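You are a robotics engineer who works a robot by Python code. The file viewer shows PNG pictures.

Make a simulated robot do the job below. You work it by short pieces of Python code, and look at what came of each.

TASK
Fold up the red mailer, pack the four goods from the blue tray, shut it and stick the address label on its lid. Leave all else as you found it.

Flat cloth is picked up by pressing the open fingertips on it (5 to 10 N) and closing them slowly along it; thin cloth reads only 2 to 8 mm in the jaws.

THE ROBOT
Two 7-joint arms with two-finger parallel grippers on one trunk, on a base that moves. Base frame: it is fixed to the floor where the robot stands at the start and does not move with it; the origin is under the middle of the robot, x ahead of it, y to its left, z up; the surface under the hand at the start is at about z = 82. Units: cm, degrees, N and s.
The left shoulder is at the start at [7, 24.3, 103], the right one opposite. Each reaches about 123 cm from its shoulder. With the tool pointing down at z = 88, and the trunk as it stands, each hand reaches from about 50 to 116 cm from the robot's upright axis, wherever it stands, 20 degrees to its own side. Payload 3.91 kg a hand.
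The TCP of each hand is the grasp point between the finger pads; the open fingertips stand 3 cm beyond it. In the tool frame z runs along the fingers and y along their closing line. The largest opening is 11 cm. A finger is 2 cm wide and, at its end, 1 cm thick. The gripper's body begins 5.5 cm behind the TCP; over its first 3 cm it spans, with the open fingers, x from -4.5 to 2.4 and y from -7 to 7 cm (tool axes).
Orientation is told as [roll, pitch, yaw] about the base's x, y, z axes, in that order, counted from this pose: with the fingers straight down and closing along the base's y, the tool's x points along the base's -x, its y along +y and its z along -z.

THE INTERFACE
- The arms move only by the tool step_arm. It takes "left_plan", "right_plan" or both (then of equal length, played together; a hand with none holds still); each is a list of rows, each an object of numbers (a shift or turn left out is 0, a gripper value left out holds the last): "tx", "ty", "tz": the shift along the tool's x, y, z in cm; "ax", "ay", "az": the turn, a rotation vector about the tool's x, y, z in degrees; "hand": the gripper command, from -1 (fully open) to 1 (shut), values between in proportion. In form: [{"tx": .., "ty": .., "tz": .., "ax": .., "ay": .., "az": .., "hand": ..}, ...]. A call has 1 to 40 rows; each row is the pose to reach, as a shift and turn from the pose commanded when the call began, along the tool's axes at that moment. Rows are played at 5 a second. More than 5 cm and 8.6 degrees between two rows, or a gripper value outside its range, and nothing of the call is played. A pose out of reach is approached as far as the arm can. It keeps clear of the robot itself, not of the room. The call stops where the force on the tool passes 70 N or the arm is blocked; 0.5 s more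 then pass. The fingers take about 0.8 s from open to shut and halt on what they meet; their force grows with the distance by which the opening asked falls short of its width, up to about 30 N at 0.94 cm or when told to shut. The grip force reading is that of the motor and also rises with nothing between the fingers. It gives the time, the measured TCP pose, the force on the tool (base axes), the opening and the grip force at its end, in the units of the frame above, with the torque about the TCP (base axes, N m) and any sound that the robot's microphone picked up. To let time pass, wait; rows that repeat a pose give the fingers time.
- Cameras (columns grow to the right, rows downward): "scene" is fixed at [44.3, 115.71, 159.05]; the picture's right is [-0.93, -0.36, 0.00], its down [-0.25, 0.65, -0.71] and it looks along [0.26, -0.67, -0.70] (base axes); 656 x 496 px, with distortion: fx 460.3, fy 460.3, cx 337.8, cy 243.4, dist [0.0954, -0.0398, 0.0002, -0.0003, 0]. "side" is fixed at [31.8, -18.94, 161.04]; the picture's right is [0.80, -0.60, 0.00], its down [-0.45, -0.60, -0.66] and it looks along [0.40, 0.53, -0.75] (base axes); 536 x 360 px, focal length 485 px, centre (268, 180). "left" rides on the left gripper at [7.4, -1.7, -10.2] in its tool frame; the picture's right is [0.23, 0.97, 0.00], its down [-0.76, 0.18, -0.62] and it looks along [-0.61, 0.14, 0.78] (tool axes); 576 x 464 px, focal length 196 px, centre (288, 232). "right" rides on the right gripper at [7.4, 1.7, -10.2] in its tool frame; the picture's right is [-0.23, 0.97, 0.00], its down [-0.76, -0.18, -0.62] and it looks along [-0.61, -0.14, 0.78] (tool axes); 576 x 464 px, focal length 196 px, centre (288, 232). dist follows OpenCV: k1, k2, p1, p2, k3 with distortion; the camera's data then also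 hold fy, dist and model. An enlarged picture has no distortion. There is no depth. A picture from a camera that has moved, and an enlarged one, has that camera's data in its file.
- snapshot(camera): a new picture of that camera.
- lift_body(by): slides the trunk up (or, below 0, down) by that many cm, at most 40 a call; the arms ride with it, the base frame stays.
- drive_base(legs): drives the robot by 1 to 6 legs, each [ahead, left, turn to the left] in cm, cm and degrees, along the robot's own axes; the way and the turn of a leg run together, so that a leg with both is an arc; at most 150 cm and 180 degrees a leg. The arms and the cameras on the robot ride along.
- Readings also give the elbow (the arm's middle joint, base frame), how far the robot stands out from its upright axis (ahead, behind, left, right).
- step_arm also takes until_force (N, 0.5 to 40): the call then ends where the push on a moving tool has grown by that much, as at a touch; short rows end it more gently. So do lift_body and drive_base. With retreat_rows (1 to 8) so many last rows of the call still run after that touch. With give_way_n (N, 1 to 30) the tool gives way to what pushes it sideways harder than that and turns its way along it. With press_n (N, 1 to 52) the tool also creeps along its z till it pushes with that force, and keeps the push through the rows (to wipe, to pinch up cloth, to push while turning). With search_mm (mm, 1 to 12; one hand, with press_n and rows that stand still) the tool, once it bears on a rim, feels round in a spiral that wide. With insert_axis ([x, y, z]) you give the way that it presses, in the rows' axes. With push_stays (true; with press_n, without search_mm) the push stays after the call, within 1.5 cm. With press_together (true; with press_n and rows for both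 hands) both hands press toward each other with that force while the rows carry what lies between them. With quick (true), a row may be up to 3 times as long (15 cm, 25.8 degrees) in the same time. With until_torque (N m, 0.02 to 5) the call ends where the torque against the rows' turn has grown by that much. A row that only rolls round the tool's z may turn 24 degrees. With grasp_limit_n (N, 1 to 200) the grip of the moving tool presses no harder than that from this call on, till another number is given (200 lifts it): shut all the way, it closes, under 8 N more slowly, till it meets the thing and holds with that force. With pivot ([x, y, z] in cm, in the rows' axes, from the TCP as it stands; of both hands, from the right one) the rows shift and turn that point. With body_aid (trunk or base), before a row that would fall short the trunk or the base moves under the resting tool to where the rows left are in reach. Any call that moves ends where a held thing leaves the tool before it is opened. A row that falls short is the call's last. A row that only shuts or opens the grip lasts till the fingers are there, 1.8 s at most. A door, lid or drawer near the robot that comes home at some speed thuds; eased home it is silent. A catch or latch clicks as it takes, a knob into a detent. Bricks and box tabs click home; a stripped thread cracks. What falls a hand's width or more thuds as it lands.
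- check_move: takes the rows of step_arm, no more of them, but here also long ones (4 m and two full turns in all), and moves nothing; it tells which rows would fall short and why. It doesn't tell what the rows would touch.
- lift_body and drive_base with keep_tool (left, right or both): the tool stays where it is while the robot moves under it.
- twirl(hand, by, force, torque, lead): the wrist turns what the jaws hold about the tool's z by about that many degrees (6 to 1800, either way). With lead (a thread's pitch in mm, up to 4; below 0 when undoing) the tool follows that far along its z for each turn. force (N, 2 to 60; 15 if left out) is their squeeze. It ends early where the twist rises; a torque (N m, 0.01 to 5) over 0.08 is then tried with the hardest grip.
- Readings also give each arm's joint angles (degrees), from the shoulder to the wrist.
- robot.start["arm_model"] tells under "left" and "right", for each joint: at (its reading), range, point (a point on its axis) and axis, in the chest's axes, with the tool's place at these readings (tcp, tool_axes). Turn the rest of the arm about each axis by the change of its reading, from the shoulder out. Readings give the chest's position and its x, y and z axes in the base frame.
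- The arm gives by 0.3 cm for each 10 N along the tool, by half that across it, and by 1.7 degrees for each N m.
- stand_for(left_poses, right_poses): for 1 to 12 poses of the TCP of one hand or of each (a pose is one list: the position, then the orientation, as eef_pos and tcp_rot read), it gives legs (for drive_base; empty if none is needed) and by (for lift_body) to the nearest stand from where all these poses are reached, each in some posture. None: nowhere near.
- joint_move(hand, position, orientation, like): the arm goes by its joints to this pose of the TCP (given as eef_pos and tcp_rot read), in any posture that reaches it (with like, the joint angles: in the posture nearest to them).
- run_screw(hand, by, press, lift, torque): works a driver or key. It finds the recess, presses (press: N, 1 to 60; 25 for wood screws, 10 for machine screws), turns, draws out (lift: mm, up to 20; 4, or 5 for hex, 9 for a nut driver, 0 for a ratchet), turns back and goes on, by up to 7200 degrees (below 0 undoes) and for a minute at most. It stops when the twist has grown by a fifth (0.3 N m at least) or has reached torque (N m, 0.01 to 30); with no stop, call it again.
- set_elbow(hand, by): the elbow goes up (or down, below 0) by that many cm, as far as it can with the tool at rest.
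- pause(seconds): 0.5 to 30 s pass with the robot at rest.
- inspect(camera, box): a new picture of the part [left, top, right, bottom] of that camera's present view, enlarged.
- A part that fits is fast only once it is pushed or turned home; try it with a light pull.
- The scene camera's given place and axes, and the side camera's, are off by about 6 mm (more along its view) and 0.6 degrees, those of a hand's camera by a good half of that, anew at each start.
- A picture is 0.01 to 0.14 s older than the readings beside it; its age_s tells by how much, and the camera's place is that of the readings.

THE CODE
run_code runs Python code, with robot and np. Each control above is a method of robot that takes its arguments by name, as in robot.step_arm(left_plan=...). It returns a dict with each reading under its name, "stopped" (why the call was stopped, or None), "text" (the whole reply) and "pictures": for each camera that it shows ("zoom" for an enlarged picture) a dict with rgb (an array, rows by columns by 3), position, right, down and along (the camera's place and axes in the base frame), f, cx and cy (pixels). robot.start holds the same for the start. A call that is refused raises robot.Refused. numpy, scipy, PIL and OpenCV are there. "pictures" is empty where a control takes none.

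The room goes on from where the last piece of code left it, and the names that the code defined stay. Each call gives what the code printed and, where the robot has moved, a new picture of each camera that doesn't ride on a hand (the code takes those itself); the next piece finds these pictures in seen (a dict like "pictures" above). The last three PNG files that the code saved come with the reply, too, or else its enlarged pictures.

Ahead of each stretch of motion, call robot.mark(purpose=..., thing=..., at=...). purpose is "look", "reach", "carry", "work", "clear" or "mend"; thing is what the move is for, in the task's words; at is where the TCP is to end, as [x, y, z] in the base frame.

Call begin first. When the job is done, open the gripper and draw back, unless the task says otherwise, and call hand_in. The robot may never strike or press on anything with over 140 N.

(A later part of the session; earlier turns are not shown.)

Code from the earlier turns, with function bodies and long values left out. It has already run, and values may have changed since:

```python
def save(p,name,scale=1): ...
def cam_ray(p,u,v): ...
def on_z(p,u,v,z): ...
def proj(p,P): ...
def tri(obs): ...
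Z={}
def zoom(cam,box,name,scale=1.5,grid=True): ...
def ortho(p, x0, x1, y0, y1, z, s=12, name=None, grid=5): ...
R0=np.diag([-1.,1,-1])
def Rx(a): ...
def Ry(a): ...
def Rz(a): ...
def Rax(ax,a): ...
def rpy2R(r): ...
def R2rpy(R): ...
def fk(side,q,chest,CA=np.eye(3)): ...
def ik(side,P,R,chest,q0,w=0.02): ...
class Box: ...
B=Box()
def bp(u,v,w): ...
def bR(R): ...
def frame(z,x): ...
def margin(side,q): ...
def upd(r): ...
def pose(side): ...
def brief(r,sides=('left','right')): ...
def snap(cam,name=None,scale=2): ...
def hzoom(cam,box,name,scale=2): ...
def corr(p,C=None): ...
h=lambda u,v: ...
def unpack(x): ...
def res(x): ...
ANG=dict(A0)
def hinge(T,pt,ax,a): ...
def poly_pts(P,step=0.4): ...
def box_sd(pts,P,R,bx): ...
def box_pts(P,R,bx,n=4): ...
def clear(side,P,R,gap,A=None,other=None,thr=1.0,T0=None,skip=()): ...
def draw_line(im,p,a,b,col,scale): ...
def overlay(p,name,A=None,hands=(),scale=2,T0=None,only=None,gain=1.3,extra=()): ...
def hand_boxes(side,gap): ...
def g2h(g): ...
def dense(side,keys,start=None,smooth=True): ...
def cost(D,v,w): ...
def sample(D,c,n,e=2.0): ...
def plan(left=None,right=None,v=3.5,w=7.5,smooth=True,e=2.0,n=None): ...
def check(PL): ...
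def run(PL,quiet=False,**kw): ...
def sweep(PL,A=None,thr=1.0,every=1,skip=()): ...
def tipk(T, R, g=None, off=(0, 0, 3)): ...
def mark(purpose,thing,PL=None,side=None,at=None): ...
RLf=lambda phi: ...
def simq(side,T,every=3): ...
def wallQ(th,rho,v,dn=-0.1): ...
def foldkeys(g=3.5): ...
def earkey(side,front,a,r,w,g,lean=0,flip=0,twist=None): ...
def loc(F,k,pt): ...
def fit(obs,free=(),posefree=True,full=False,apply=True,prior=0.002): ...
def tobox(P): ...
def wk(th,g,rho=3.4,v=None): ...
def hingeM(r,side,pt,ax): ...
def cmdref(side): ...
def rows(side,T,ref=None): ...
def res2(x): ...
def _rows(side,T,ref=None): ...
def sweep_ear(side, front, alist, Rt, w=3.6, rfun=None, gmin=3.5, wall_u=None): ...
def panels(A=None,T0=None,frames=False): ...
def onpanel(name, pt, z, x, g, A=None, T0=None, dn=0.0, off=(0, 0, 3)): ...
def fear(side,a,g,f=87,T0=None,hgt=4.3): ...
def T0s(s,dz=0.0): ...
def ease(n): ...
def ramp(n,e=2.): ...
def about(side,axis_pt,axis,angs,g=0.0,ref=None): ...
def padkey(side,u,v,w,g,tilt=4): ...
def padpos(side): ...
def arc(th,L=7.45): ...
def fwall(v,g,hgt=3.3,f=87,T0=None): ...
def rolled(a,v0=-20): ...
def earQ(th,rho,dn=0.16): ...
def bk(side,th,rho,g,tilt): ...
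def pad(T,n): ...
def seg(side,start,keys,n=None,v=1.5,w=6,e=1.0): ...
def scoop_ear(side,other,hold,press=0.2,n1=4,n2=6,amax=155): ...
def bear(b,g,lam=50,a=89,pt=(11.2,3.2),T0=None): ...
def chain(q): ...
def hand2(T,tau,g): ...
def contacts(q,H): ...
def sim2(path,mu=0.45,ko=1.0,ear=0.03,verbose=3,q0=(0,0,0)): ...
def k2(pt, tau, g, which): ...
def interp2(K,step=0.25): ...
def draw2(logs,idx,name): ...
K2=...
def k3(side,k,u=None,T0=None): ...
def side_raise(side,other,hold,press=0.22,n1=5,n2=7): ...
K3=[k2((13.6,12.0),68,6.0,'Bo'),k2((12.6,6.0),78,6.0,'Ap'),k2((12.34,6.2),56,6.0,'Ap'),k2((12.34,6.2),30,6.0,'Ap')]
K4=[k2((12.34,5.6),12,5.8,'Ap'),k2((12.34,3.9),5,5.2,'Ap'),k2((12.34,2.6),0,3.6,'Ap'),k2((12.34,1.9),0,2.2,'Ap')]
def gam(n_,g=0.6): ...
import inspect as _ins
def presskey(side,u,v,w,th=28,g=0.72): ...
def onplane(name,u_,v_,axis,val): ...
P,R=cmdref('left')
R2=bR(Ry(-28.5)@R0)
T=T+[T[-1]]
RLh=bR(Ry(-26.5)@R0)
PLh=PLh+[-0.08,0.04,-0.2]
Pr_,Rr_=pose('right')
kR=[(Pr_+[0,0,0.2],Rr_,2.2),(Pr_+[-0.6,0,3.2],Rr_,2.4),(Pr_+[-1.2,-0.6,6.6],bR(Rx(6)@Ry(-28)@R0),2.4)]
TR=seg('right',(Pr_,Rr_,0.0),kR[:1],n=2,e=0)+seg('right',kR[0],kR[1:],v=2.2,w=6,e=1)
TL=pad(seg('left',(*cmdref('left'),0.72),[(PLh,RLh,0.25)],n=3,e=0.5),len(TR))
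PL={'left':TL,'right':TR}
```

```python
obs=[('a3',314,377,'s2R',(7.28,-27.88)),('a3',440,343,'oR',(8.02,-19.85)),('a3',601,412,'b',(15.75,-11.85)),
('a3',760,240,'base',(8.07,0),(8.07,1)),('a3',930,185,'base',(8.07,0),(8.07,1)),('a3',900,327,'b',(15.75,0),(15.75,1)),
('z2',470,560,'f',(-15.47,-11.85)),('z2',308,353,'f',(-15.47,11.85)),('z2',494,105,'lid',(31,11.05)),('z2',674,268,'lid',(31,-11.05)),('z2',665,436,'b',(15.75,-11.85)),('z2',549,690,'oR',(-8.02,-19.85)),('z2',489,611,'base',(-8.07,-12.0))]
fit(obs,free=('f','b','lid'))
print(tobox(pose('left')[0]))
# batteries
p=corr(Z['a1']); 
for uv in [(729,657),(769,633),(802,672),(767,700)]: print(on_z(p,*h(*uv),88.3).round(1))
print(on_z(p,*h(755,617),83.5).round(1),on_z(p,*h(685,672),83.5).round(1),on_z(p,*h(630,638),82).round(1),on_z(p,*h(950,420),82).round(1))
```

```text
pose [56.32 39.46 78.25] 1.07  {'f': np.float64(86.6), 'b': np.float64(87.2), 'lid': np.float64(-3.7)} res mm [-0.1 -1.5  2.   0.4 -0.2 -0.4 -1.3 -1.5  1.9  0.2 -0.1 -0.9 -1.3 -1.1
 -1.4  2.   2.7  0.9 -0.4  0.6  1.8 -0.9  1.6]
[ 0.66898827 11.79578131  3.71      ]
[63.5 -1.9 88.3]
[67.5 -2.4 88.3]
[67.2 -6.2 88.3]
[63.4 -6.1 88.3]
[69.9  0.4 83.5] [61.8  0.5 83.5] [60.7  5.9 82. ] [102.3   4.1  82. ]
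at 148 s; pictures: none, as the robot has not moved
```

```python
Bold=(Rz(B.yaw),B.c.copy()); PLh,RLh=pose('left')
relL=(Bold[0].T@(PLh-Bold[1]),Bold[0].T@RLh)
cN=np.array([56.3,51.6,78.25]); yN=0.0
def boxT(s_,a_,lift=0.):
    c_=Bold[1]+(cN-Bold[1])*s_; Rb=Rz(yaw0+(yN-yaw0)*s_); Rr=Rax(Rb@[1,0,0],a_); p0=c_+Rb@np.array([0,12.29,-0.27])
    return (Rr@Rb,p0+Rr@(c_-p0)+[0,0,lift])
yaw0=B.yaw
def holdL(T0,g=0.25,dz=0.): return (T0[1]+T0[0]@relL[0]+[0,0,dz],T0[0]@relL[1],g)
nL=9; ss=ramp(nL,1.5); print(np.round(ss,2))
TB=[boxT(s_,-10.5*min(1,max(0,(s_*1.1)))**1.0,0.35*np.sin(np.pi*min(1,s_*0.9+0.1))) for s_ in ss]
TL=[holdL(T0) for T0 in TB]
B.c=cN.copy(); B.yaw=yN
kR=[k3('right',k2((27.5,10.5),30,1.0,'Bo')),k3('right',k2((29.3,8.0),45,0,'Bo')),k3('right',k2((29.4,2.5),52,0,'Bo'))]
TR=seg('right',(*pose('right'),2.4),kR,n=14,e=1.5)
TL=pad(TL,14); TB=pad(TB,14)
for i in range(14):
    c_=clear('right',*TR[i],T0=TB[i],other=('left',*TL[i]),thr=1.2)
    print(i,TR[i][0].round(1),c_)
PL={'left':TL,'right':TR}; check(PL)
# feasibility of the whole roll with the right hand
KA=[k3('right',k) for k in K2[:5]]+[k3('right',k) for k in K3+K4]
TA=seg('right',kR[-1],KA,v=2,w=7); simq('right',TR+TA,4)
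check({'right':TR+TA})
for i in range(0,len(TA),3): print(i,[x for x in clear('right',*TA[i],thr=1.5,skip=('oR','s1R','s2R'))])
B.c=Bold[1].copy(); B.yaw=yaw0
```

```text
[0.05 0.16 0.3  0.43 0.57 0.7  0.84 0.95 1.  ]
0 [58.2 26.4 90.6] []
1 [58.1 25.8 90.6] []
2 [57.9 25.  90.6] []
3 [57.8 24.2 90.6] []
4 [57.6 23.3 90.6] []
5 [57.5 22.3 90.6] []
6 [57.5 21.2 90.6] []
7 [57.5 20.3 89.8] []
8 [57.5 19.6 88.4] []
9 [57.5 19.4 86.8] []
10 [57.5 19.3 85.3] []
11 [57.5 19.2 83.7] []
12 [57.5 19.2 82.4] []
13 [57.5 19.2 81.8] []
14 rows: every row is in reach
0 [  84.   42. -104.  122. -130.   68.  -90.] 0.01 22 [ 40. -24. 120.]
4 [  82.   48. -100.  116. -100.   58. -110.] 0.02 28 [ 36. -28. 119.]
8 [  71.   56.  -92.  112.  -76.   44. -138.] 0.02 32 [ 29. -33. 114.]
12 [  61.   56.  -88.  107.  -65.   39. -154.] 0.01 18 [ 27. -33. 109.]
16 [  62.   51.  -90.  107.  -69.   36. -148.] 0.01 24 [ 30. -30. 108.]
20 [  65.   49.  -89.  110.  -71.   35. -142.] 0.01 30 [ 32. -29. 109.]
24 [  65.   47.  -89.  110.  -72.   33. -140.] 0.02 32 [ 34. -27. 108.]
28 [  50.   41.  -75.  106.  -57.   30. -159.] 0.02 13 [ 31. -23.  98.]
32 [  73.   38.  -95.  109.  -88.   36. -118.] 0.03 35 [ 40. -21. 112.]
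36 [  84.   28. -104.  107.  -97.   58. -100.] 0.01 37 [ 47. -12. 119.]
40 [  86.   20. -111.  102.  -99.   69.  -96.] 0.0 36 [ 49.  -6. 120.]
41 rows: every row is in reach
0 ['tip-1/table:1.3']
3 []
6 []
9 []
12 []
15 ['tip-1/eFR:1.4', 'tip-1/eBR:0.1']
18 ['tip-1/eFR:1.4', 'tip-1/eBR:0.3']
21 ['tip-1/eFR:1.5', 'tip-1/eBR:0.3']
24 ['tip-1/eFR:1.4', 'tip-1/eBR:0.3', 'fin-1/eBR:0.7']
at 148 s; pictures: scene, side
```

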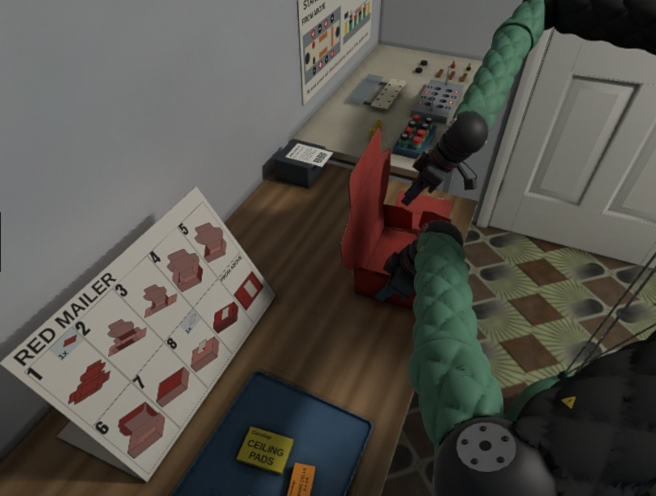

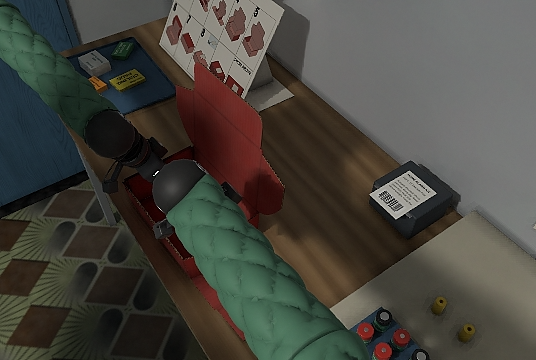

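```python
mark('carry','red mailer, tipped to raise its right side flap',PL,'left')
r=run(PL)
B.c=cN.copy(); B.yaw=yN; Ttip=TB[-1]
hzoom('side',[90,50,330,320],'z2'); overlay(Z['z2'],'o2',T0=Ttip,gain=1.6)
snap('right','a3'); overlay(Z['a3'],'o1',T0=Ttip,gain=1.6)
```

```text
t 152.4 stopped: None
  left [56.68, 63.92, 82.25] [-11.7, -26.7, 6.3] F [-0.7, -0.6, 7.6] T [0.04, 0.7, 0.09] w 0.93 g 17.5 q [76, 65, -105, 122, 43, -51, 78] el [22, 106, 117]
  right [57.19, 19.12, 82.04] [51.8, 0.0, -0.3] F [-0.3, 0.0, 0.6] T [-0.01, -0.04, -0.01] w 0.0 g 22.3 q [63, 56, -90, 108, -65, 37, -154] el [26, -33, 110]
  >> left joints allow a turn about the tool's z of: [270.0, -100.0] | right joints allow a turn about the tool's z of: [360.0, -20.0]
  off left [-0.29 -0.21  0.27] 0.6
  off right [-0.31 -0.1   0.23] 0.4
at 152 s; pictures: scene, side, o2.png, a3.png, o1.png
```

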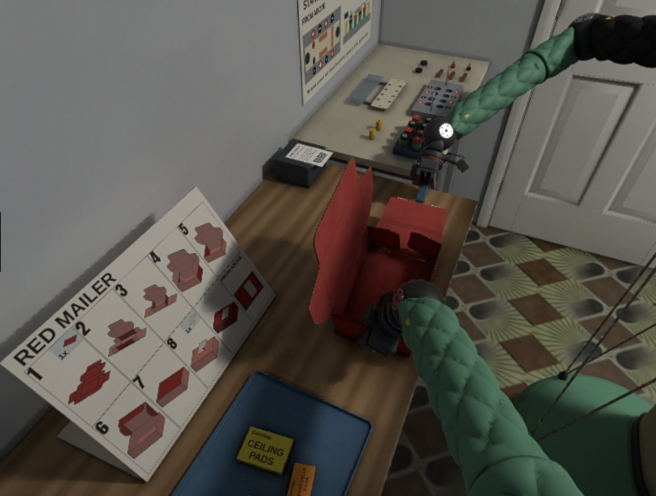

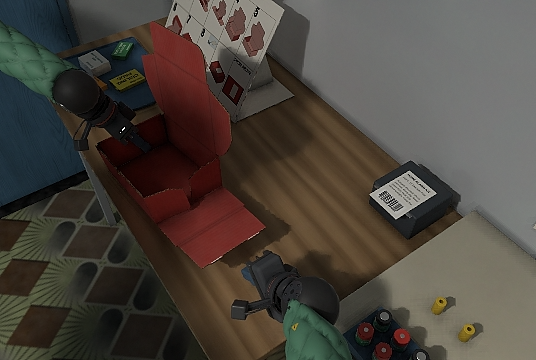

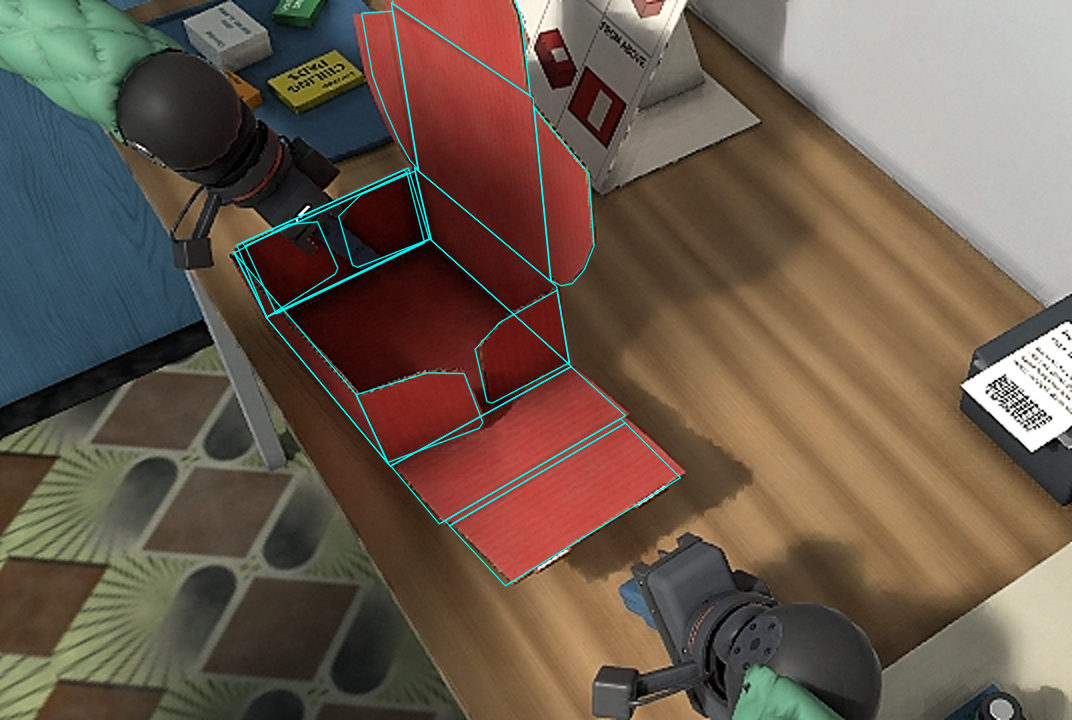

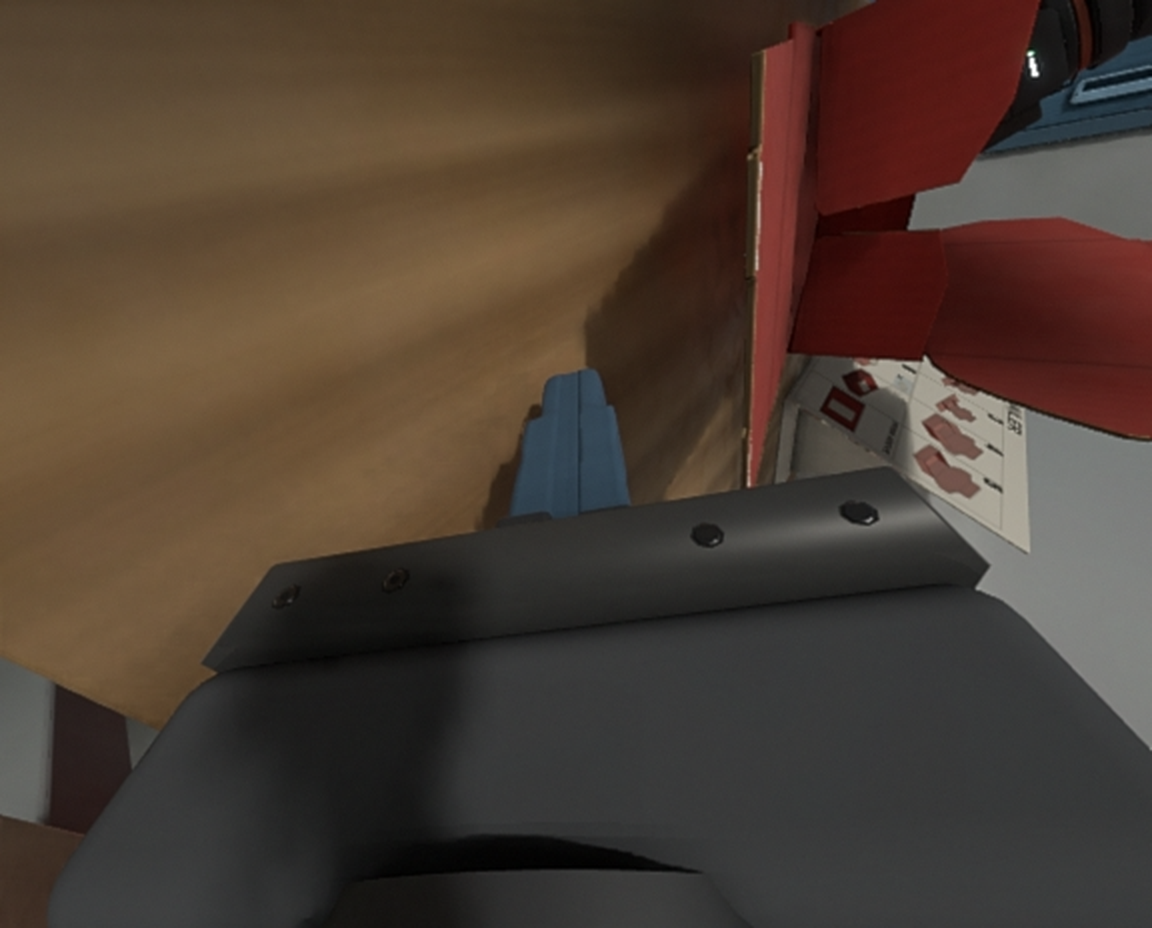

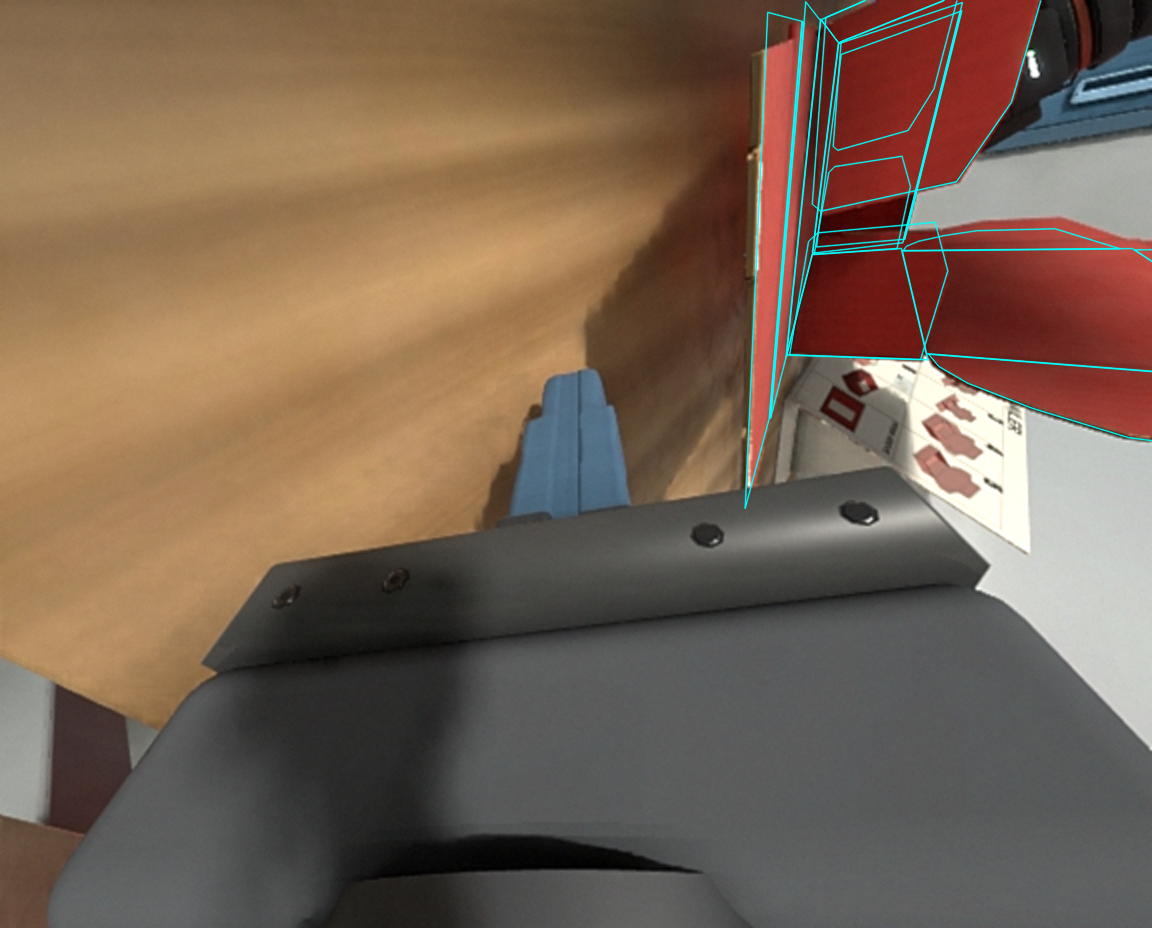

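```python
side='right'; n1,n2=5,7
cur=(*pose(side),0.0); ks=[k3(side,k) for k in K2[:5]]
TR=seg(side,cur,[ks[0]],n1,e=0.8)+seg(side,ks[0],[ks[1]],n2,e=0.3)+seg(side,ks[1],ks[2:],v=1.1,e=1.0); TR=TR+[TR[-1]]
Hf=holdL(boxT(1,1.2),0.2,dz=-0.25)
o=(*cmdref('left'),0.25)
TL=pad([o]*(n1-1)+seg('left',o,[Hf],n2,e=0.8),len(TR))
PL={'right':TR,'left':TL}; check(PL)
mark('work','right side wall of the red mailer',PL,'right')
r=run(PL)
hzoom('side',[90,90,300,300],'z2'); gam('z2',0.7)
snap('right','a3'); gam('a3',0.7)
```

```text
23 rows: every row is in reach
t 157.1 stopped: None
  left [56.85, 63.36, 82.17] [1.1, -27.3, 0.0] F [0.1, -0.9, 15.4] T [-0.25, 1.55, 0.35] w 0.91 g 18.1 q [77, 61, -107, 123, 39, -63, 79] el [26, 105, 118]
  right [57.48, 30.76, 87.51] [50.3, -0.1, 0.2] F [-1.3, -2.0, 2.1] T [0.1, -0.05, 0.03] w 6.02 g 0.2 q [72, 47, -95, 111, -76, 34, -134] el [35, -27, 112]
  >> left joints allow a turn about the tool's z of: [270.0, -100.0] | right joints allow a turn about the tool's z of: [360.0, -40.0]
  off left [-0.12  0.05  0.47] 0.4
at 157 s; pictures: scene, side, z2.png, a3.png
```

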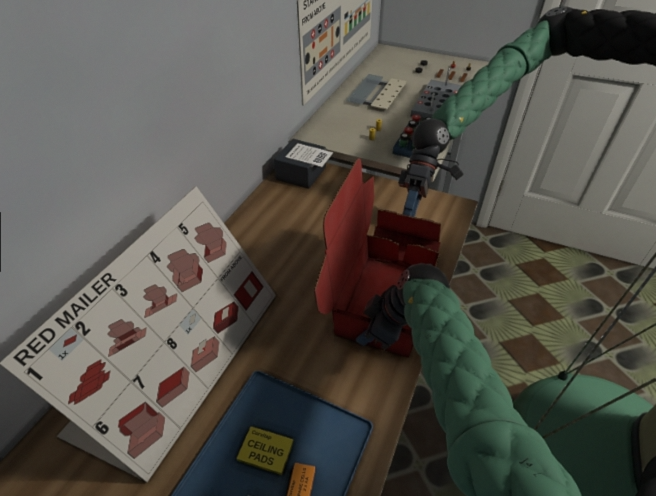

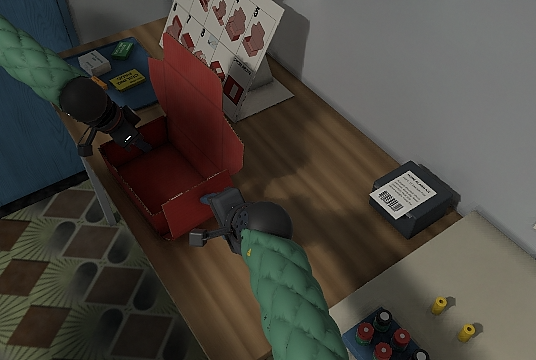

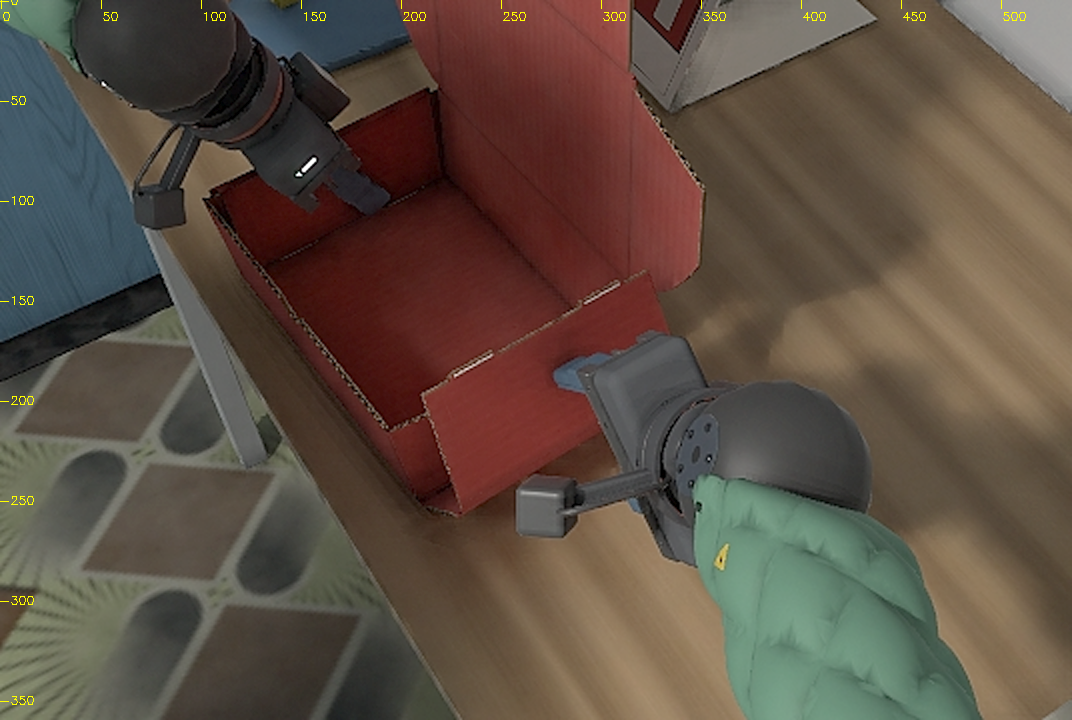

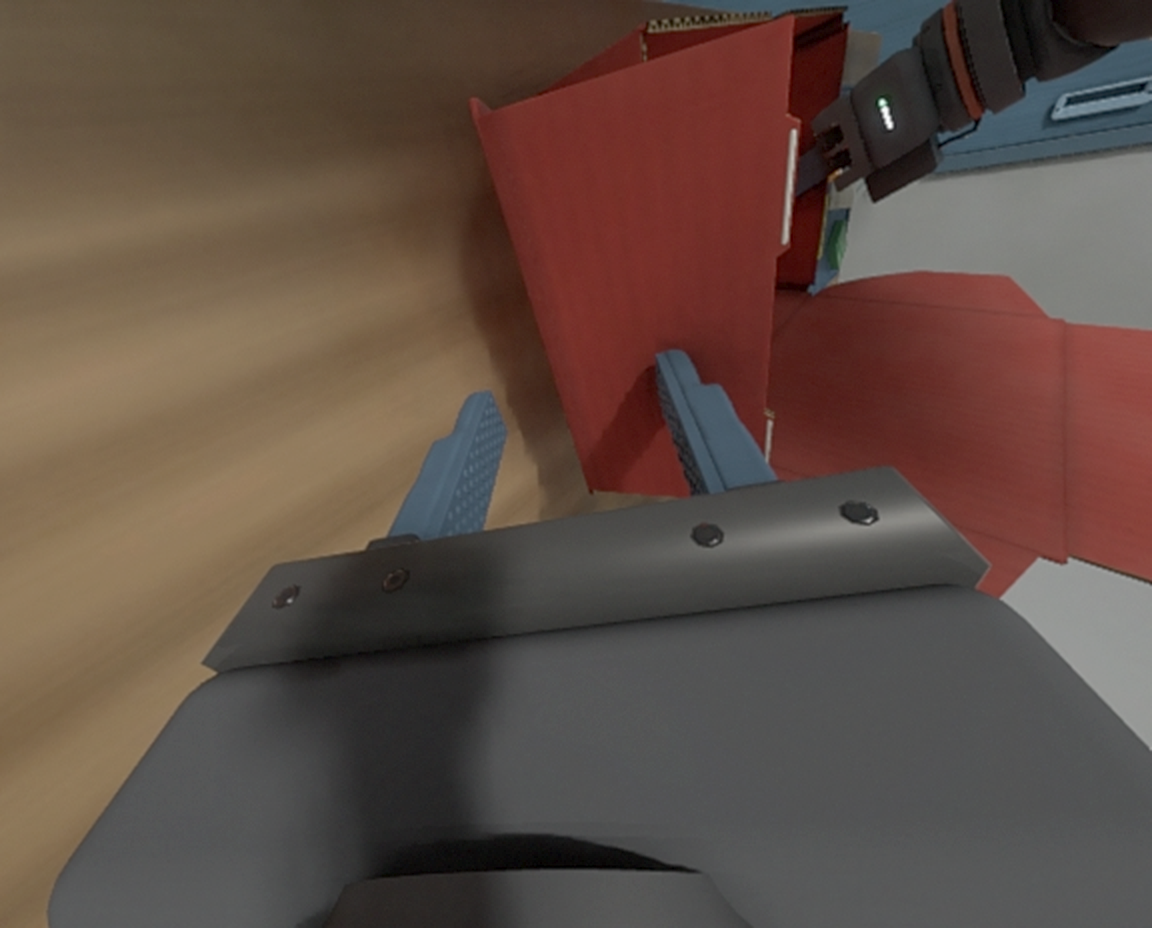

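```python
ANG.update(oR=55,s1R=20,s2R=20)
obs=[('z2',423,393,'s2R',(-7.28,-27.88)),('z2',648,271,'s2R',(7.28,-27.88)),('z2',458,514,'oR',(-8.02,-19.85)),('z2',428,508,'oR',(-8.02,-12.3)),
('z2',388,431,'f',(-15.47,-11.85)),('z2',206,200,'f',(-15.47,11.85)),('z2',634,76,'lid',(31,-11.05)),('z2',441,84,'lid',(15.75,11.05)),('z2',445,180,'base',(7.93,11.37)),
('a3',793,15,'s2R',(-7.28,-27.88)),('a3',472,99,'oR',(-8.02,-19.85)),('a3',590,492,'oR',(8.02,-19.85)),('a3',491,112,'s2R',(-7.55,-20.5)),('a3',645,25,'f',(-15.47,-11.85)),('a3',1066,560,'lid',(31,-11.05)),('a3',1063,320,'lid',(31,11.05))]
A_,T_=fit(obs,free=('f','b','lid','oR','s1R','s2R'),full=True,apply=False)
A_,T_=fit(obs,free=('f','b','lid','oR','s1R','s2R'))
overlay(Z['z2'],'o2',gain=1.6); overlay(Z['a3'],'o1',gain=1.6)
print(tobox(pose('left')[0]),tobox(pose('right')[0]))
```

```text
pose [56.28 51.84 78.27] 1.67 ('roll,pitch', array([-0.27,  0.23])) {'f': np.float64(85.2), 'b': np.float64(84.3), 'lid': np.float64(-0.2), 'oR': np.float64(42.2), 's1R': np.float64(53.0), 's2R': np.float64(15.0)} res mm [ 0.1  2.6 -1.2  0.6 -0.2  1.4 -4.4 -2.3  0.6  0.6 -3.   0.4  0.8  0.8
  0.6  5.4  1.  -4.  -0.7  0.6  0.8 -1.2  2.6  1.9  1.1  0.1  1.   0.5
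  0.1  2.  -0.6 -1.9]
pose [56.33 51.94 78.25] 1.58  {'f': np.float64(85.0), 'b': np.float64(84.3), 'lid': np.float64(-0.4), 'oR': np.float64(42.5), 's1R': np.float64(53.6), 's2R': np.float64(13.4)} res mm [-0.   3.  -1.3  0.8 -0.6  1.2 -4.5 -2.6  0.3  0.9 -3.2 -0.2  1.   1.2
  0.6  4.4  1.1 -5.3 -1.5  0.5  1.2 -1.   2.8  1.2  1.5  0.2  0.1  0.7
 -0.7  2.1  0.8 -1.1]
[ 0.83107687 11.40599136  3.92      ] [  0.56414518 -21.19900285   9.26      ]
at 157 s; pictures: o2.png, o1.png
```

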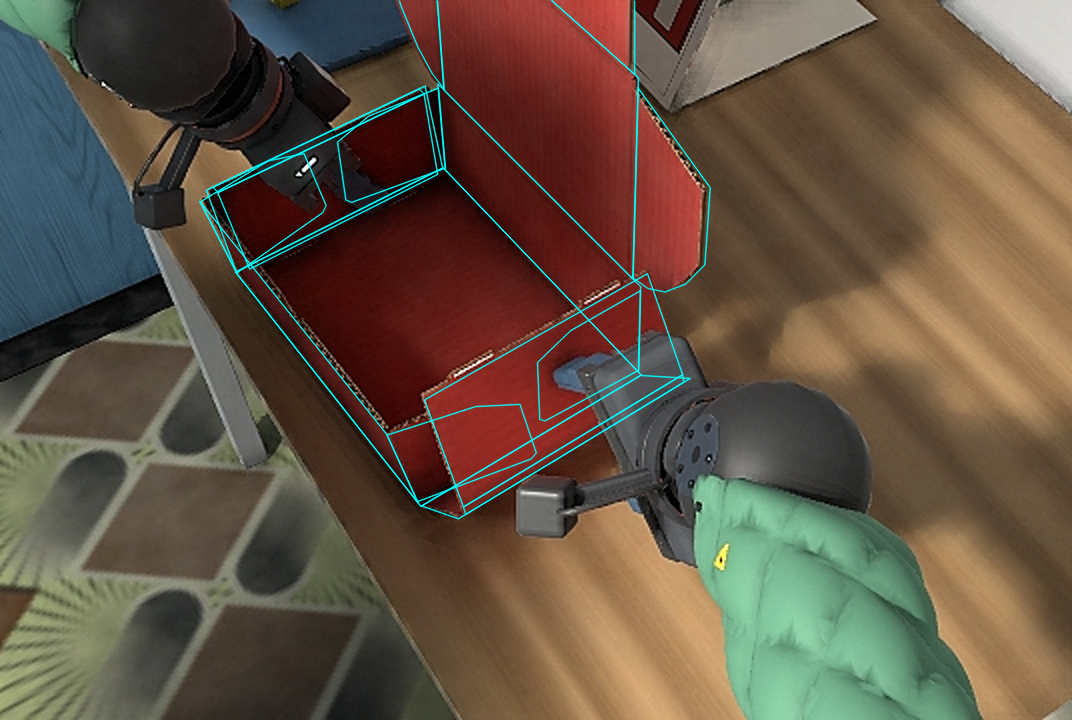

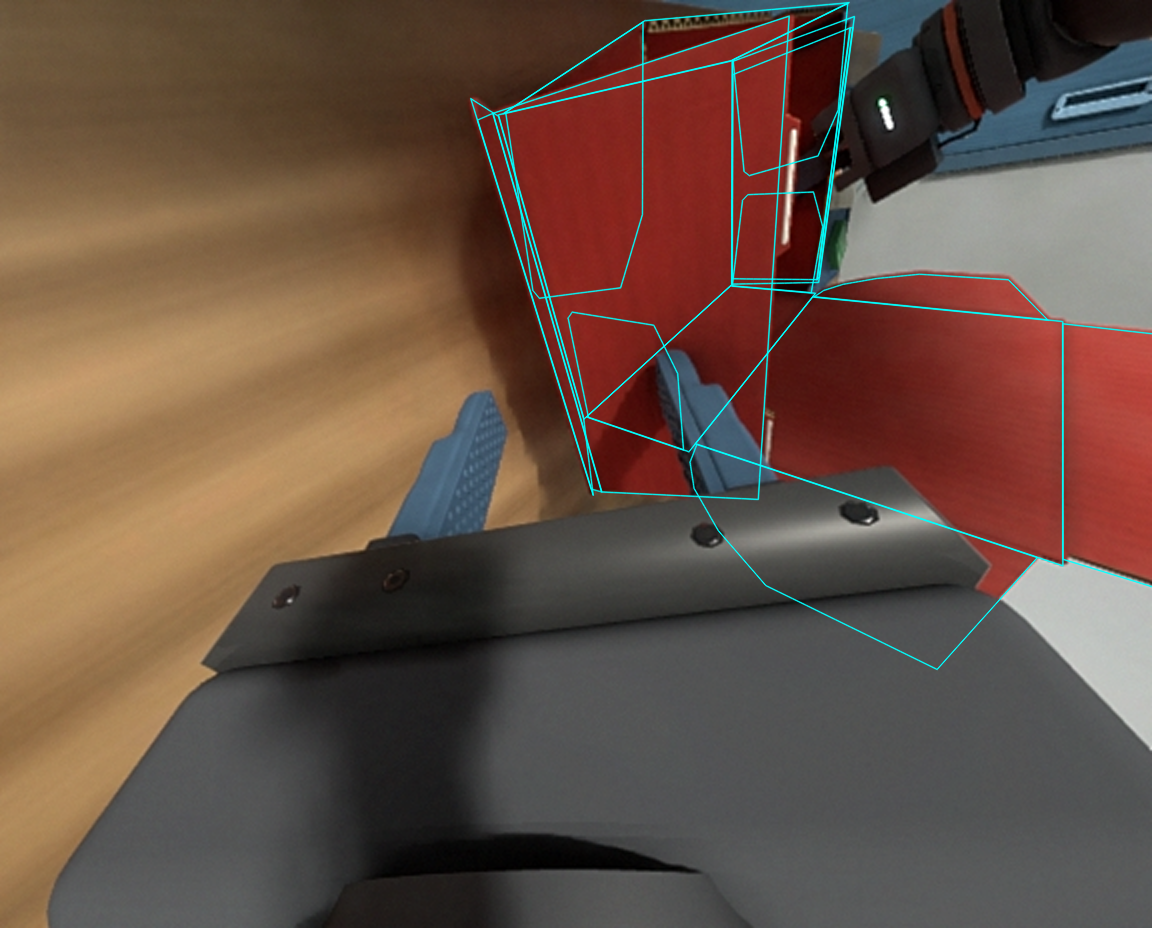

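```python
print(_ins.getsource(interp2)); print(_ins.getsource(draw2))
B.c[1]=51.8
Pr_,Rr_=pose('right'); Tn=tobox(Pr_+Rr_@[0,0,3]); print(Tn)
cur2=(np.array([-Tn[1],Tn[2]]),50.3,6.0)
K5=[k2((18.0,4.1),62,6,'Ap'),k2((15.2,5.0),72,6,'Ap'),k2((12.55,6.0),72,6,'Ap'),k2((12.3,6.2),54,6,'Ap'),k2((12.3,6.2),30,6,'Ap')]
K6=[k2((12.3,5.6),12,5.8,'Ap'),k2((12.3,3.9),5,5.2,'Ap'),k2((12.3,2.6),0,3.6,'Ap'),k2((12.3,1.9),0,2.2,'Ap')]
path=interp2([cur2]+K5+K6)
print(type(path),len(path))
```

```text
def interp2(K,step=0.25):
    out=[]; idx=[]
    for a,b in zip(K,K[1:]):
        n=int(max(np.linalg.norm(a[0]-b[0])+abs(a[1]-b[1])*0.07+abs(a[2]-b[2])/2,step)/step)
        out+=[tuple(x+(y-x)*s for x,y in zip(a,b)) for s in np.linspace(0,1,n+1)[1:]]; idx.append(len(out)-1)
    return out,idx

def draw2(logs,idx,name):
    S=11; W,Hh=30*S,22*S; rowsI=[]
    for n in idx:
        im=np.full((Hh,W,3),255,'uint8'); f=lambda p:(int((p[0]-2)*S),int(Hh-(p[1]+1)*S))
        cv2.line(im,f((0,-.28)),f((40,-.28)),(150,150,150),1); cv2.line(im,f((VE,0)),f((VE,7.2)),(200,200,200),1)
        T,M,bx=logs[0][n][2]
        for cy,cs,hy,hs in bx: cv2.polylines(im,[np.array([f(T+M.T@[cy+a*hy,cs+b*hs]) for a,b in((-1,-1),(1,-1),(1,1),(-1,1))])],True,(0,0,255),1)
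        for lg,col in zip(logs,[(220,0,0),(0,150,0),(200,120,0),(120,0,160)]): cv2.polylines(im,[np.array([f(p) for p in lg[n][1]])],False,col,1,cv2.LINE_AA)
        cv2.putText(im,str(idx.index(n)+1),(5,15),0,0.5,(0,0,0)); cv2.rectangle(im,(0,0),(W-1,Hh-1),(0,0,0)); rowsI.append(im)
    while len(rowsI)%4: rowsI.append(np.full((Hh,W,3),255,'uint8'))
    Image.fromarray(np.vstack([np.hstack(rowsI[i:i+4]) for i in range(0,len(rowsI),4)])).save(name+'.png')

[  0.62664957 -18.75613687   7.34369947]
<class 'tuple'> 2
at 157 s; pictures: none, as the robot has not moved
```

```python
path,idx=interp2([cur2]+K5+K6)
logs=[sim2(path,mu=m_,ko=k_,q0=(42,52,13)) for m_,k_ in ((0.45,1.3),(0.8,1.6),(0.3,1.0))]
for n_ in idx: print([ (lg[n_][0].round(0).tolist()) for lg in logs], logs[0][n_][3])
draw2(logs,[0]+idx,'sim')
```

```text
[[37.0, 48.0, 43.0], [29.0, 86.0, 64.0], [37.0, 49.0, 42.0]] [(('c', 0, -1, 0), np.float64(0.8), np.float64(7.2)), (('c', 1, 1, 2), np.float64(1.0), np.float64(5.3))]
[[60.0, 36.0, 31.0], [52.0, 104.0, 74.0], [60.0, 37.0, 31.0]] [(('c', 0, -1, 0), np.float64(1.8), np.float64(6.0)), (('c', 1, 1, 2), np.float64(0.5), np.float64(4.3))]
[[87.0, 26.0, 21.0], [81.0, 88.0, 104.0], [87.0, 26.0, 21.0]] [(('c', 0, -1, 0), np.float64(2.8), np.float64(6.2))]
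[[90.0, 27.0, 22.0], [81.0, 79.0, 112.0], [90.0, 27.0, 22.0]] [(('c', 0, -1, 0), np.float64(2.7), np.float64(6.3))]
[[90.0, 42.0, 35.0], [81.0, 68.0, 127.0], [90.0, 42.0, 36.0]] [(('c', 0, -1, 0), np.float64(1.6), np.float64(6.3)), (('c', 1, 1, 2), np.float64(0.7), np.float64(4.8))]
[[90.0, 55.0, 49.0], [79.0, 91.0, 105.0], [90.0, 55.0, 49.0]] [(('c', 0, -1, 0), np.float64(1.7), np.float64(5.7)), (('c', 1, 1, 2), np.float64(1.1), np.float64(5.2))]
[[89.0, 68.0, 61.0], [67.0, 119.0, 73.0], [89.0, 67.0, 62.0]] [(('c', 0, -1, 0), np.float64(3.1), np.float64(4.0)), (('c', 1, 1, 2), np.float64(1.3), np.float64(5.7))]
[[90.0, 79.0, 73.0], [68.0, 97.0, 92.0], [90.0, 78.0, 74.0]] [(('c', 0, -1, 0), np.float64(0.3), np.float64(2.7)), (('c', 1, 1, 2), np.float64(1.5), np.float64(5.8)), (('p', 2, 1), np.float64(2.0), np.float64(5.0))]
[[90.0, 86.0, 81.0], [62.0, 97.0, 92.0], [90.0, 86.0, 81.0]] [(('c', 0, -1, 0), np.float64(0.2), np.float64(2.0)), (('c', 1, 1, 2), np.float64(1.7), np.float64(5.9)), (('p', 2, 1), np.float64(2.4), np.float64(5.7))]
at 157 s; pictures: sim.png
```

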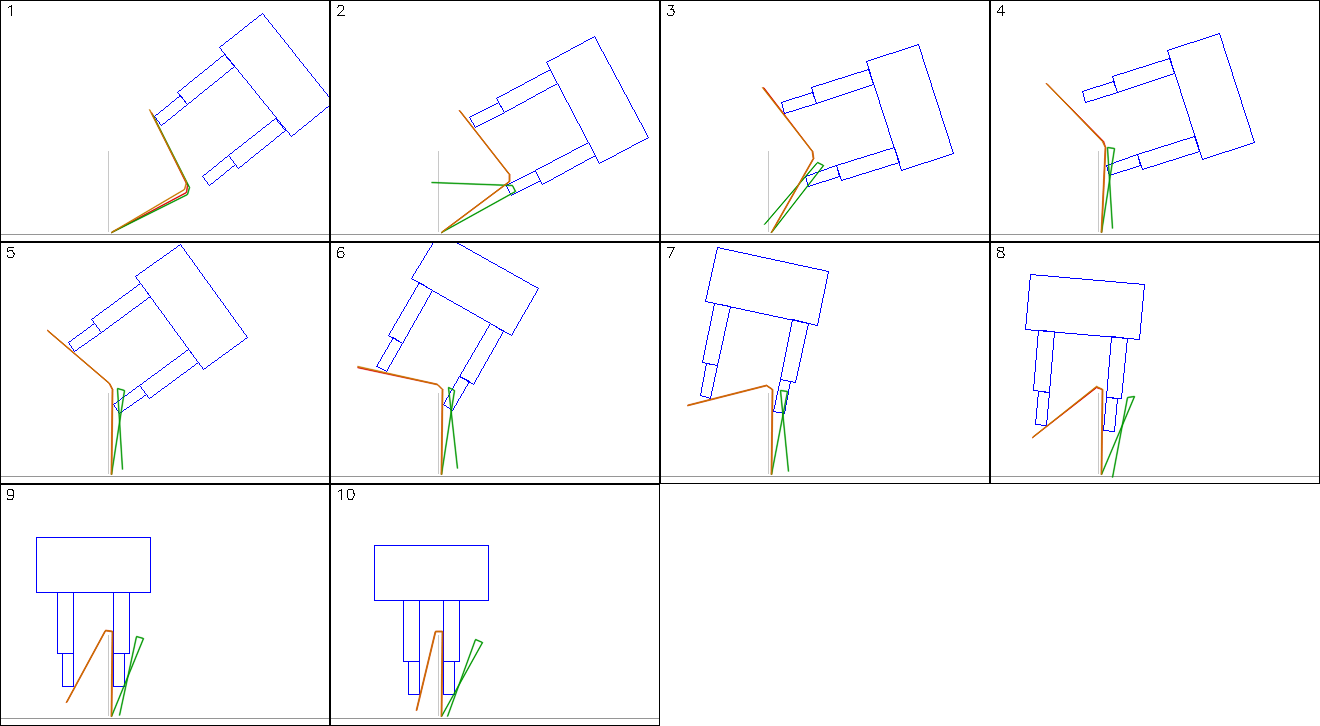

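```python
US=0.8
K5=[k2((17.6,3.4),69,7,'Ap'),k2((15.2,4.9),72,6.5,'Ap'),k2((12.6,6.0),70,6,'Ap'),k2((12.3,6.2),54,6,'Ap'),k2((12.3,6.2),30,6,'Ap')]
TR=seg('right',(*pose('right'),6.0),[k3('right',k) for k in K5],v=1.1,w=6,e=1.0)
PL={'right':TR}; check(PL)
for i in range(0,len(TR),2): print(i,clear('right',*TR[i],thr=1.2,skip=('oR','s1R','s2R','eFR','eBR'),other=('left',*pose('left'),0.9)),end=' ')
mark('work','right side wall of the red mailer',PL,'right')
r=run(PL)
hzoom('side',[90,90,300,300],'z2'); gam('z2',0.7)
snap('right','a3'); gam('a3',0.7)
```

```text
16 rows: every row is in reach
0 [] 2 [] 4 [] 6 [] 8 [] 10 [] 12 [] 14 [] t 160.8 stopped: None
  left [56.67, 63.48, 82.1] [1.0, -27.5, -0.2] F [-0.6, 0.0, 12.6] T [-0.2, 0.19, 0.31] w 0.91 g 17.9 q [78, 62, -107, 123, 39, -63, 78] el [25, 104, 118]
  right [57.52, 40.77, 88.44] [30.0, 0.3, 1.3] F [-0.6, 0.8, 3.1] T [0.1, 0.02, 0.02] w 6.09 g 0.8 q [87, 31, -108, 109, -91, 43, -106] el [45, -15, 121]
  >> right joints allow a turn about the tool's z of: [280.0, -60.0]
at 161 s; pictures: scene, side, z2.png, a3.png
```

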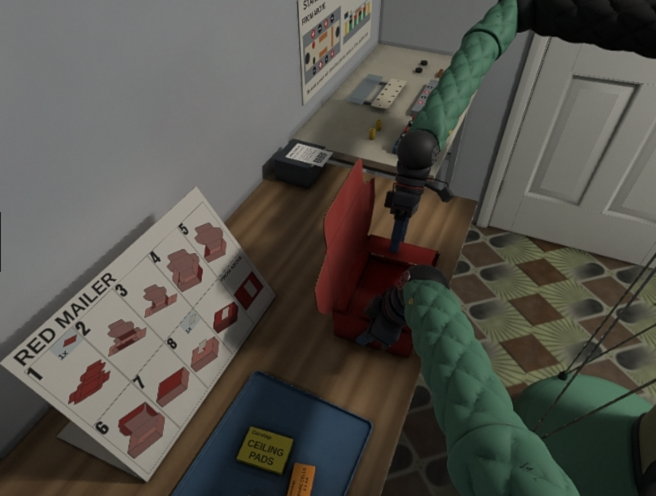

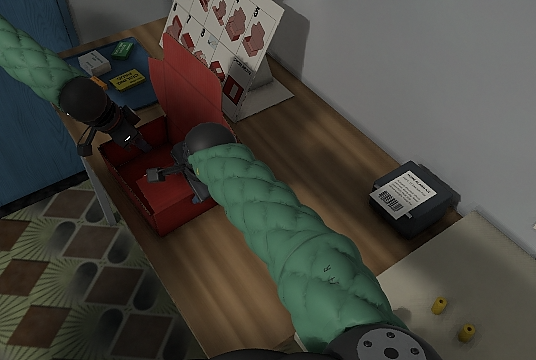

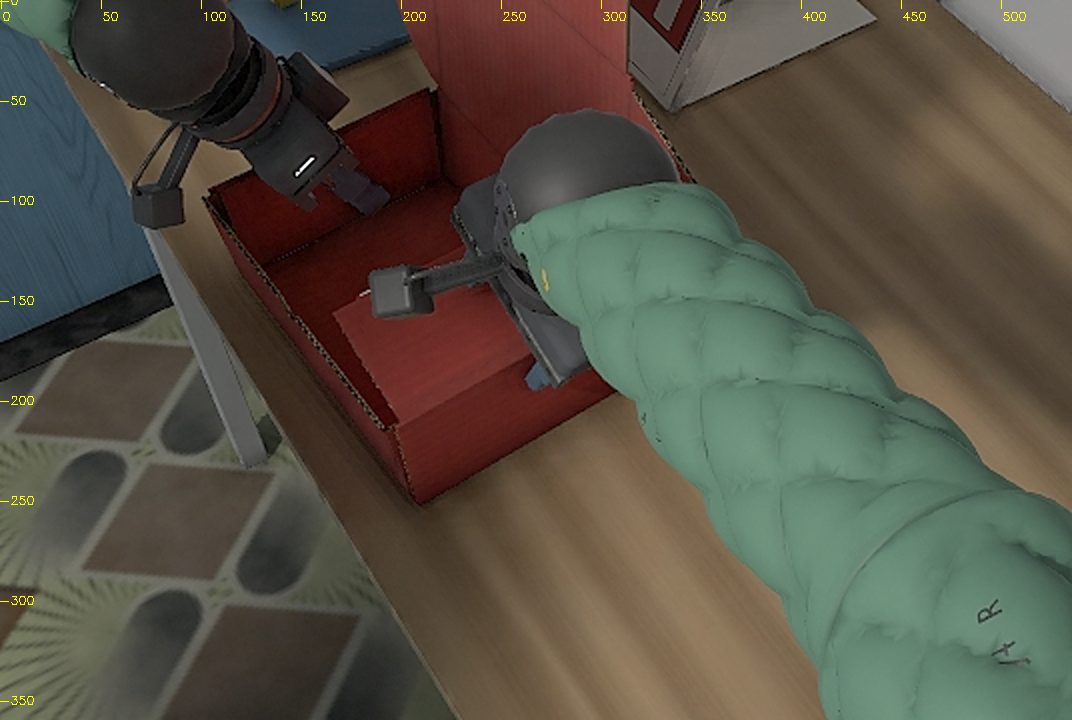

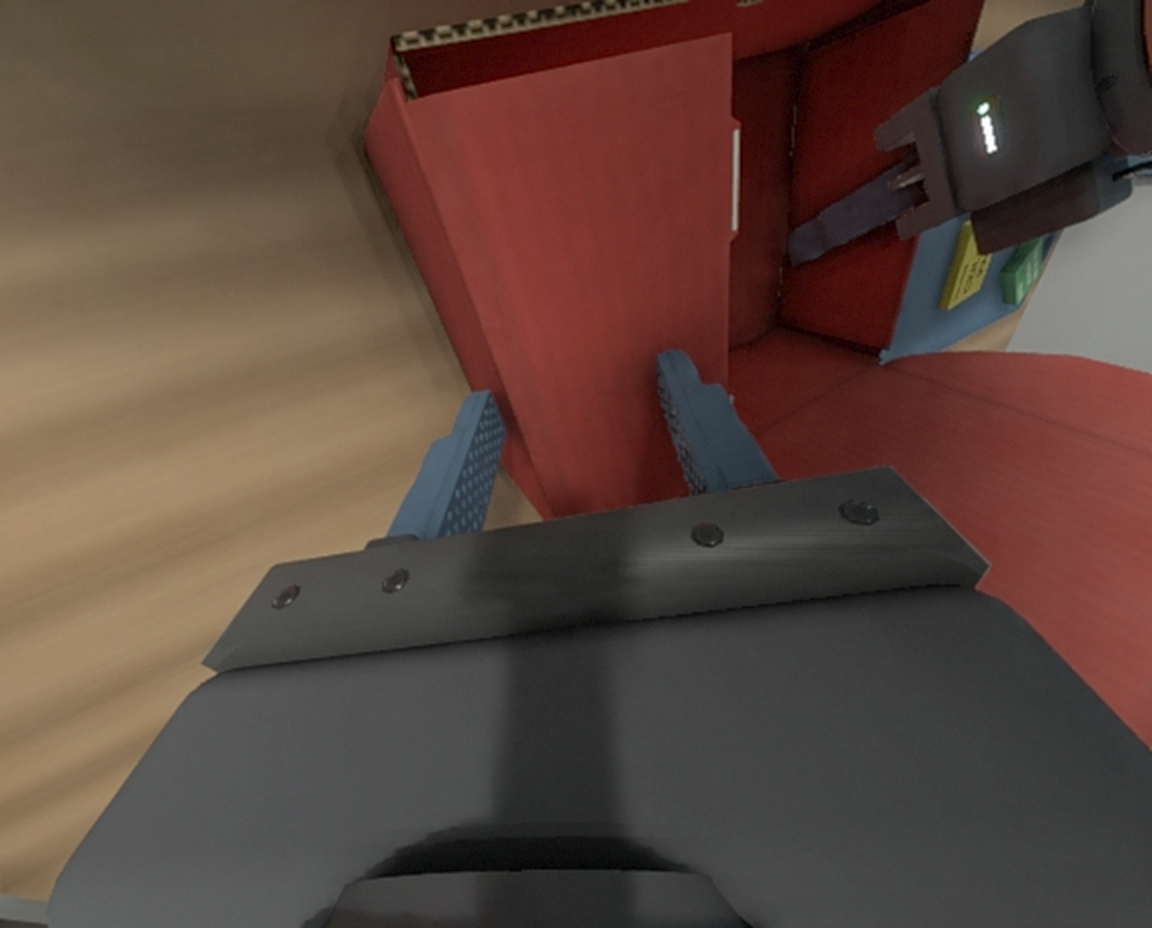

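```python
ANG.update(oR=89,s1R=45,s2R=35)
obs=[('z2',418,505,'base',(-8.1,-12.25,-0.27)),('z2',333,312,'s2R',(-7.28,-27.88)),('z2',392,428,'f',(-15.47,-11.85)),('z2',206,198,'f',(-15.47,11.85)),
('z2',560,424,'base',(0,-12.25,-0.27),(1,-12.25,-0.27)),
('a3',363,137,'base',(-8.05,-12.25,-0.2)),('a3',731,33,'s2R',(-7.28,-27.88)),('a3',398,42,'f',(-15.47,-11.85)),('a3',392,78,'oR',(-8.02,-19.85)),('a3',805,48,'base',(-7.9,11.37,0)),('a3',780,325,'base',(7.9,11.37,0)),('a3',787,200,'base',(0,11.37,0),(1,11.37,0))]
A_,T_=fit(obs,free=('f','oR','s1R','s2R'))
print(tobox(pose('left')[0]),tobox(pose('right')[0]+pose('right')[1]@[0,0,3]))
Pr_,Rr_=pose('right'); print('A pad',tobox(Pr_+Rr_@[0,-3.05,3]))
```

```text
pose [56.46 51.92 78.25] 0.44  {'f': np.float64(85.3), 'oR': np.float64(88.3), 's1R': np.float64(73.9), 's2R': np.float64(-0.8)} res mm [ 0.2  1.8  2.4  1.1 -3.6  2.  -0.  -1.6 -1.3  0.3  0.9  0.8  0.2 -0.5
  1.   0.2 -0.5  2.6 -2.3 -0.1  7.7  3.4]
[ 0.2971227  11.55616921  3.85      ] [ 0.93617113 -9.66007418  7.5919594 ]
A pad [  0.96778102 -12.30127458   6.06698031]
at 161 s; pictures: none, as the robot has not moved
```

```python
def k3p(side,k,u,pitch):
    s=1 if side=='left' else -1; T,tau,g=k
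    return tipk((u,s*T[0],T[1]),Rx(-s*tau)@Ry(-pitch)@R0,g)
K6=[(k2((12.3,5.6),12,5.8,'Ap'),1.0,4),(k2((12.3,3.9),5,5.2,'Ap'),1.3,12),(k2((12.3,2.75),0,3.6,'Ap'),1.9,22),(k2((12.3,2.15),0,2.2,'Ap'),2.2,28),(k2((11.83,2.05),0,0.72,'C'),2.25,28.5)]
ks=[k3p('right',*k) for k in K6]
TR=seg('right',(*pose('right'),6.0),ks[:4],v=0.8,w=5,e=1.0)
TR+=seg('right',ks[3],ks[4:],n=3,e=0)+[ks[4]]*2
PL={'right':TR}; check(PL)
for i in range(0,len(TR),2): print(i,clear('right',*TR[i],thr=0.8,skip=('s1R','s2R','eFR','eBR'),other=('left',*pose('left'),0.9)),end=' ')
mark('work','right side wall of the red mailer',PL,'right')
r=run(PL)
snap('right','a3'); gam('a3',0.6)
snap('left','a2'); gam('a2',0.6)
```

```text
16 rows: every row is in reach
0 ['tip-1/oR:-0.0'] 2 ['tip-1/oR:-0.0'] 4 ['tip-1/oR:0.0', 'fin-1/oR:0.6'] 6 ['tip-1/oR:0.0', 'fin-1/oR:0.2'] 8 ['tip-1/oR:-0.0', 'fin-1/oR:-0.1'] 10 ['tip-1/oR:-0.0', 'fin-1/oR:-0.1'] 12 ['tip-1/oR:-0.1', 'fin-1/oR:-0.2'] 14 ['tip+1/oR:0.7', 'tip-1/oR:-0.1', 'fin-1/oR:-0.2'] t 164.6 stopped: None
  left [56.7, 63.48, 82.13] [1.0, -27.7, -0.1] F [0.9, 0.0, 15.3] T [-0.21, 0.74, 0.3] w 0.95 g 18.1 q [78, 61, -107, 123, 39, -63, 79] el [26, 104, 118]
  right [57.28, 40.07, 83.5] [0.0, -28.7, 1.0] F [-3.4, 2.6, 16.8] T [0.21, 0.08, 0.13] w 0.92 g 14.3 q [95, 17, -124, 114, -132, 66, -68] el [50, -3, 127]
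  >> right joints allow a turn about the tool's z of: [290.0, -120.0] | heard: click, click | left_mean force: [1.28, 0.26, 14.51] | right_mean force: [-3.59, 7.09, 18.23]
  off right [-0.09 -0.03  0.56] 0.6
at 165 s; pictures: scene, side, a3.png, a2.png
```

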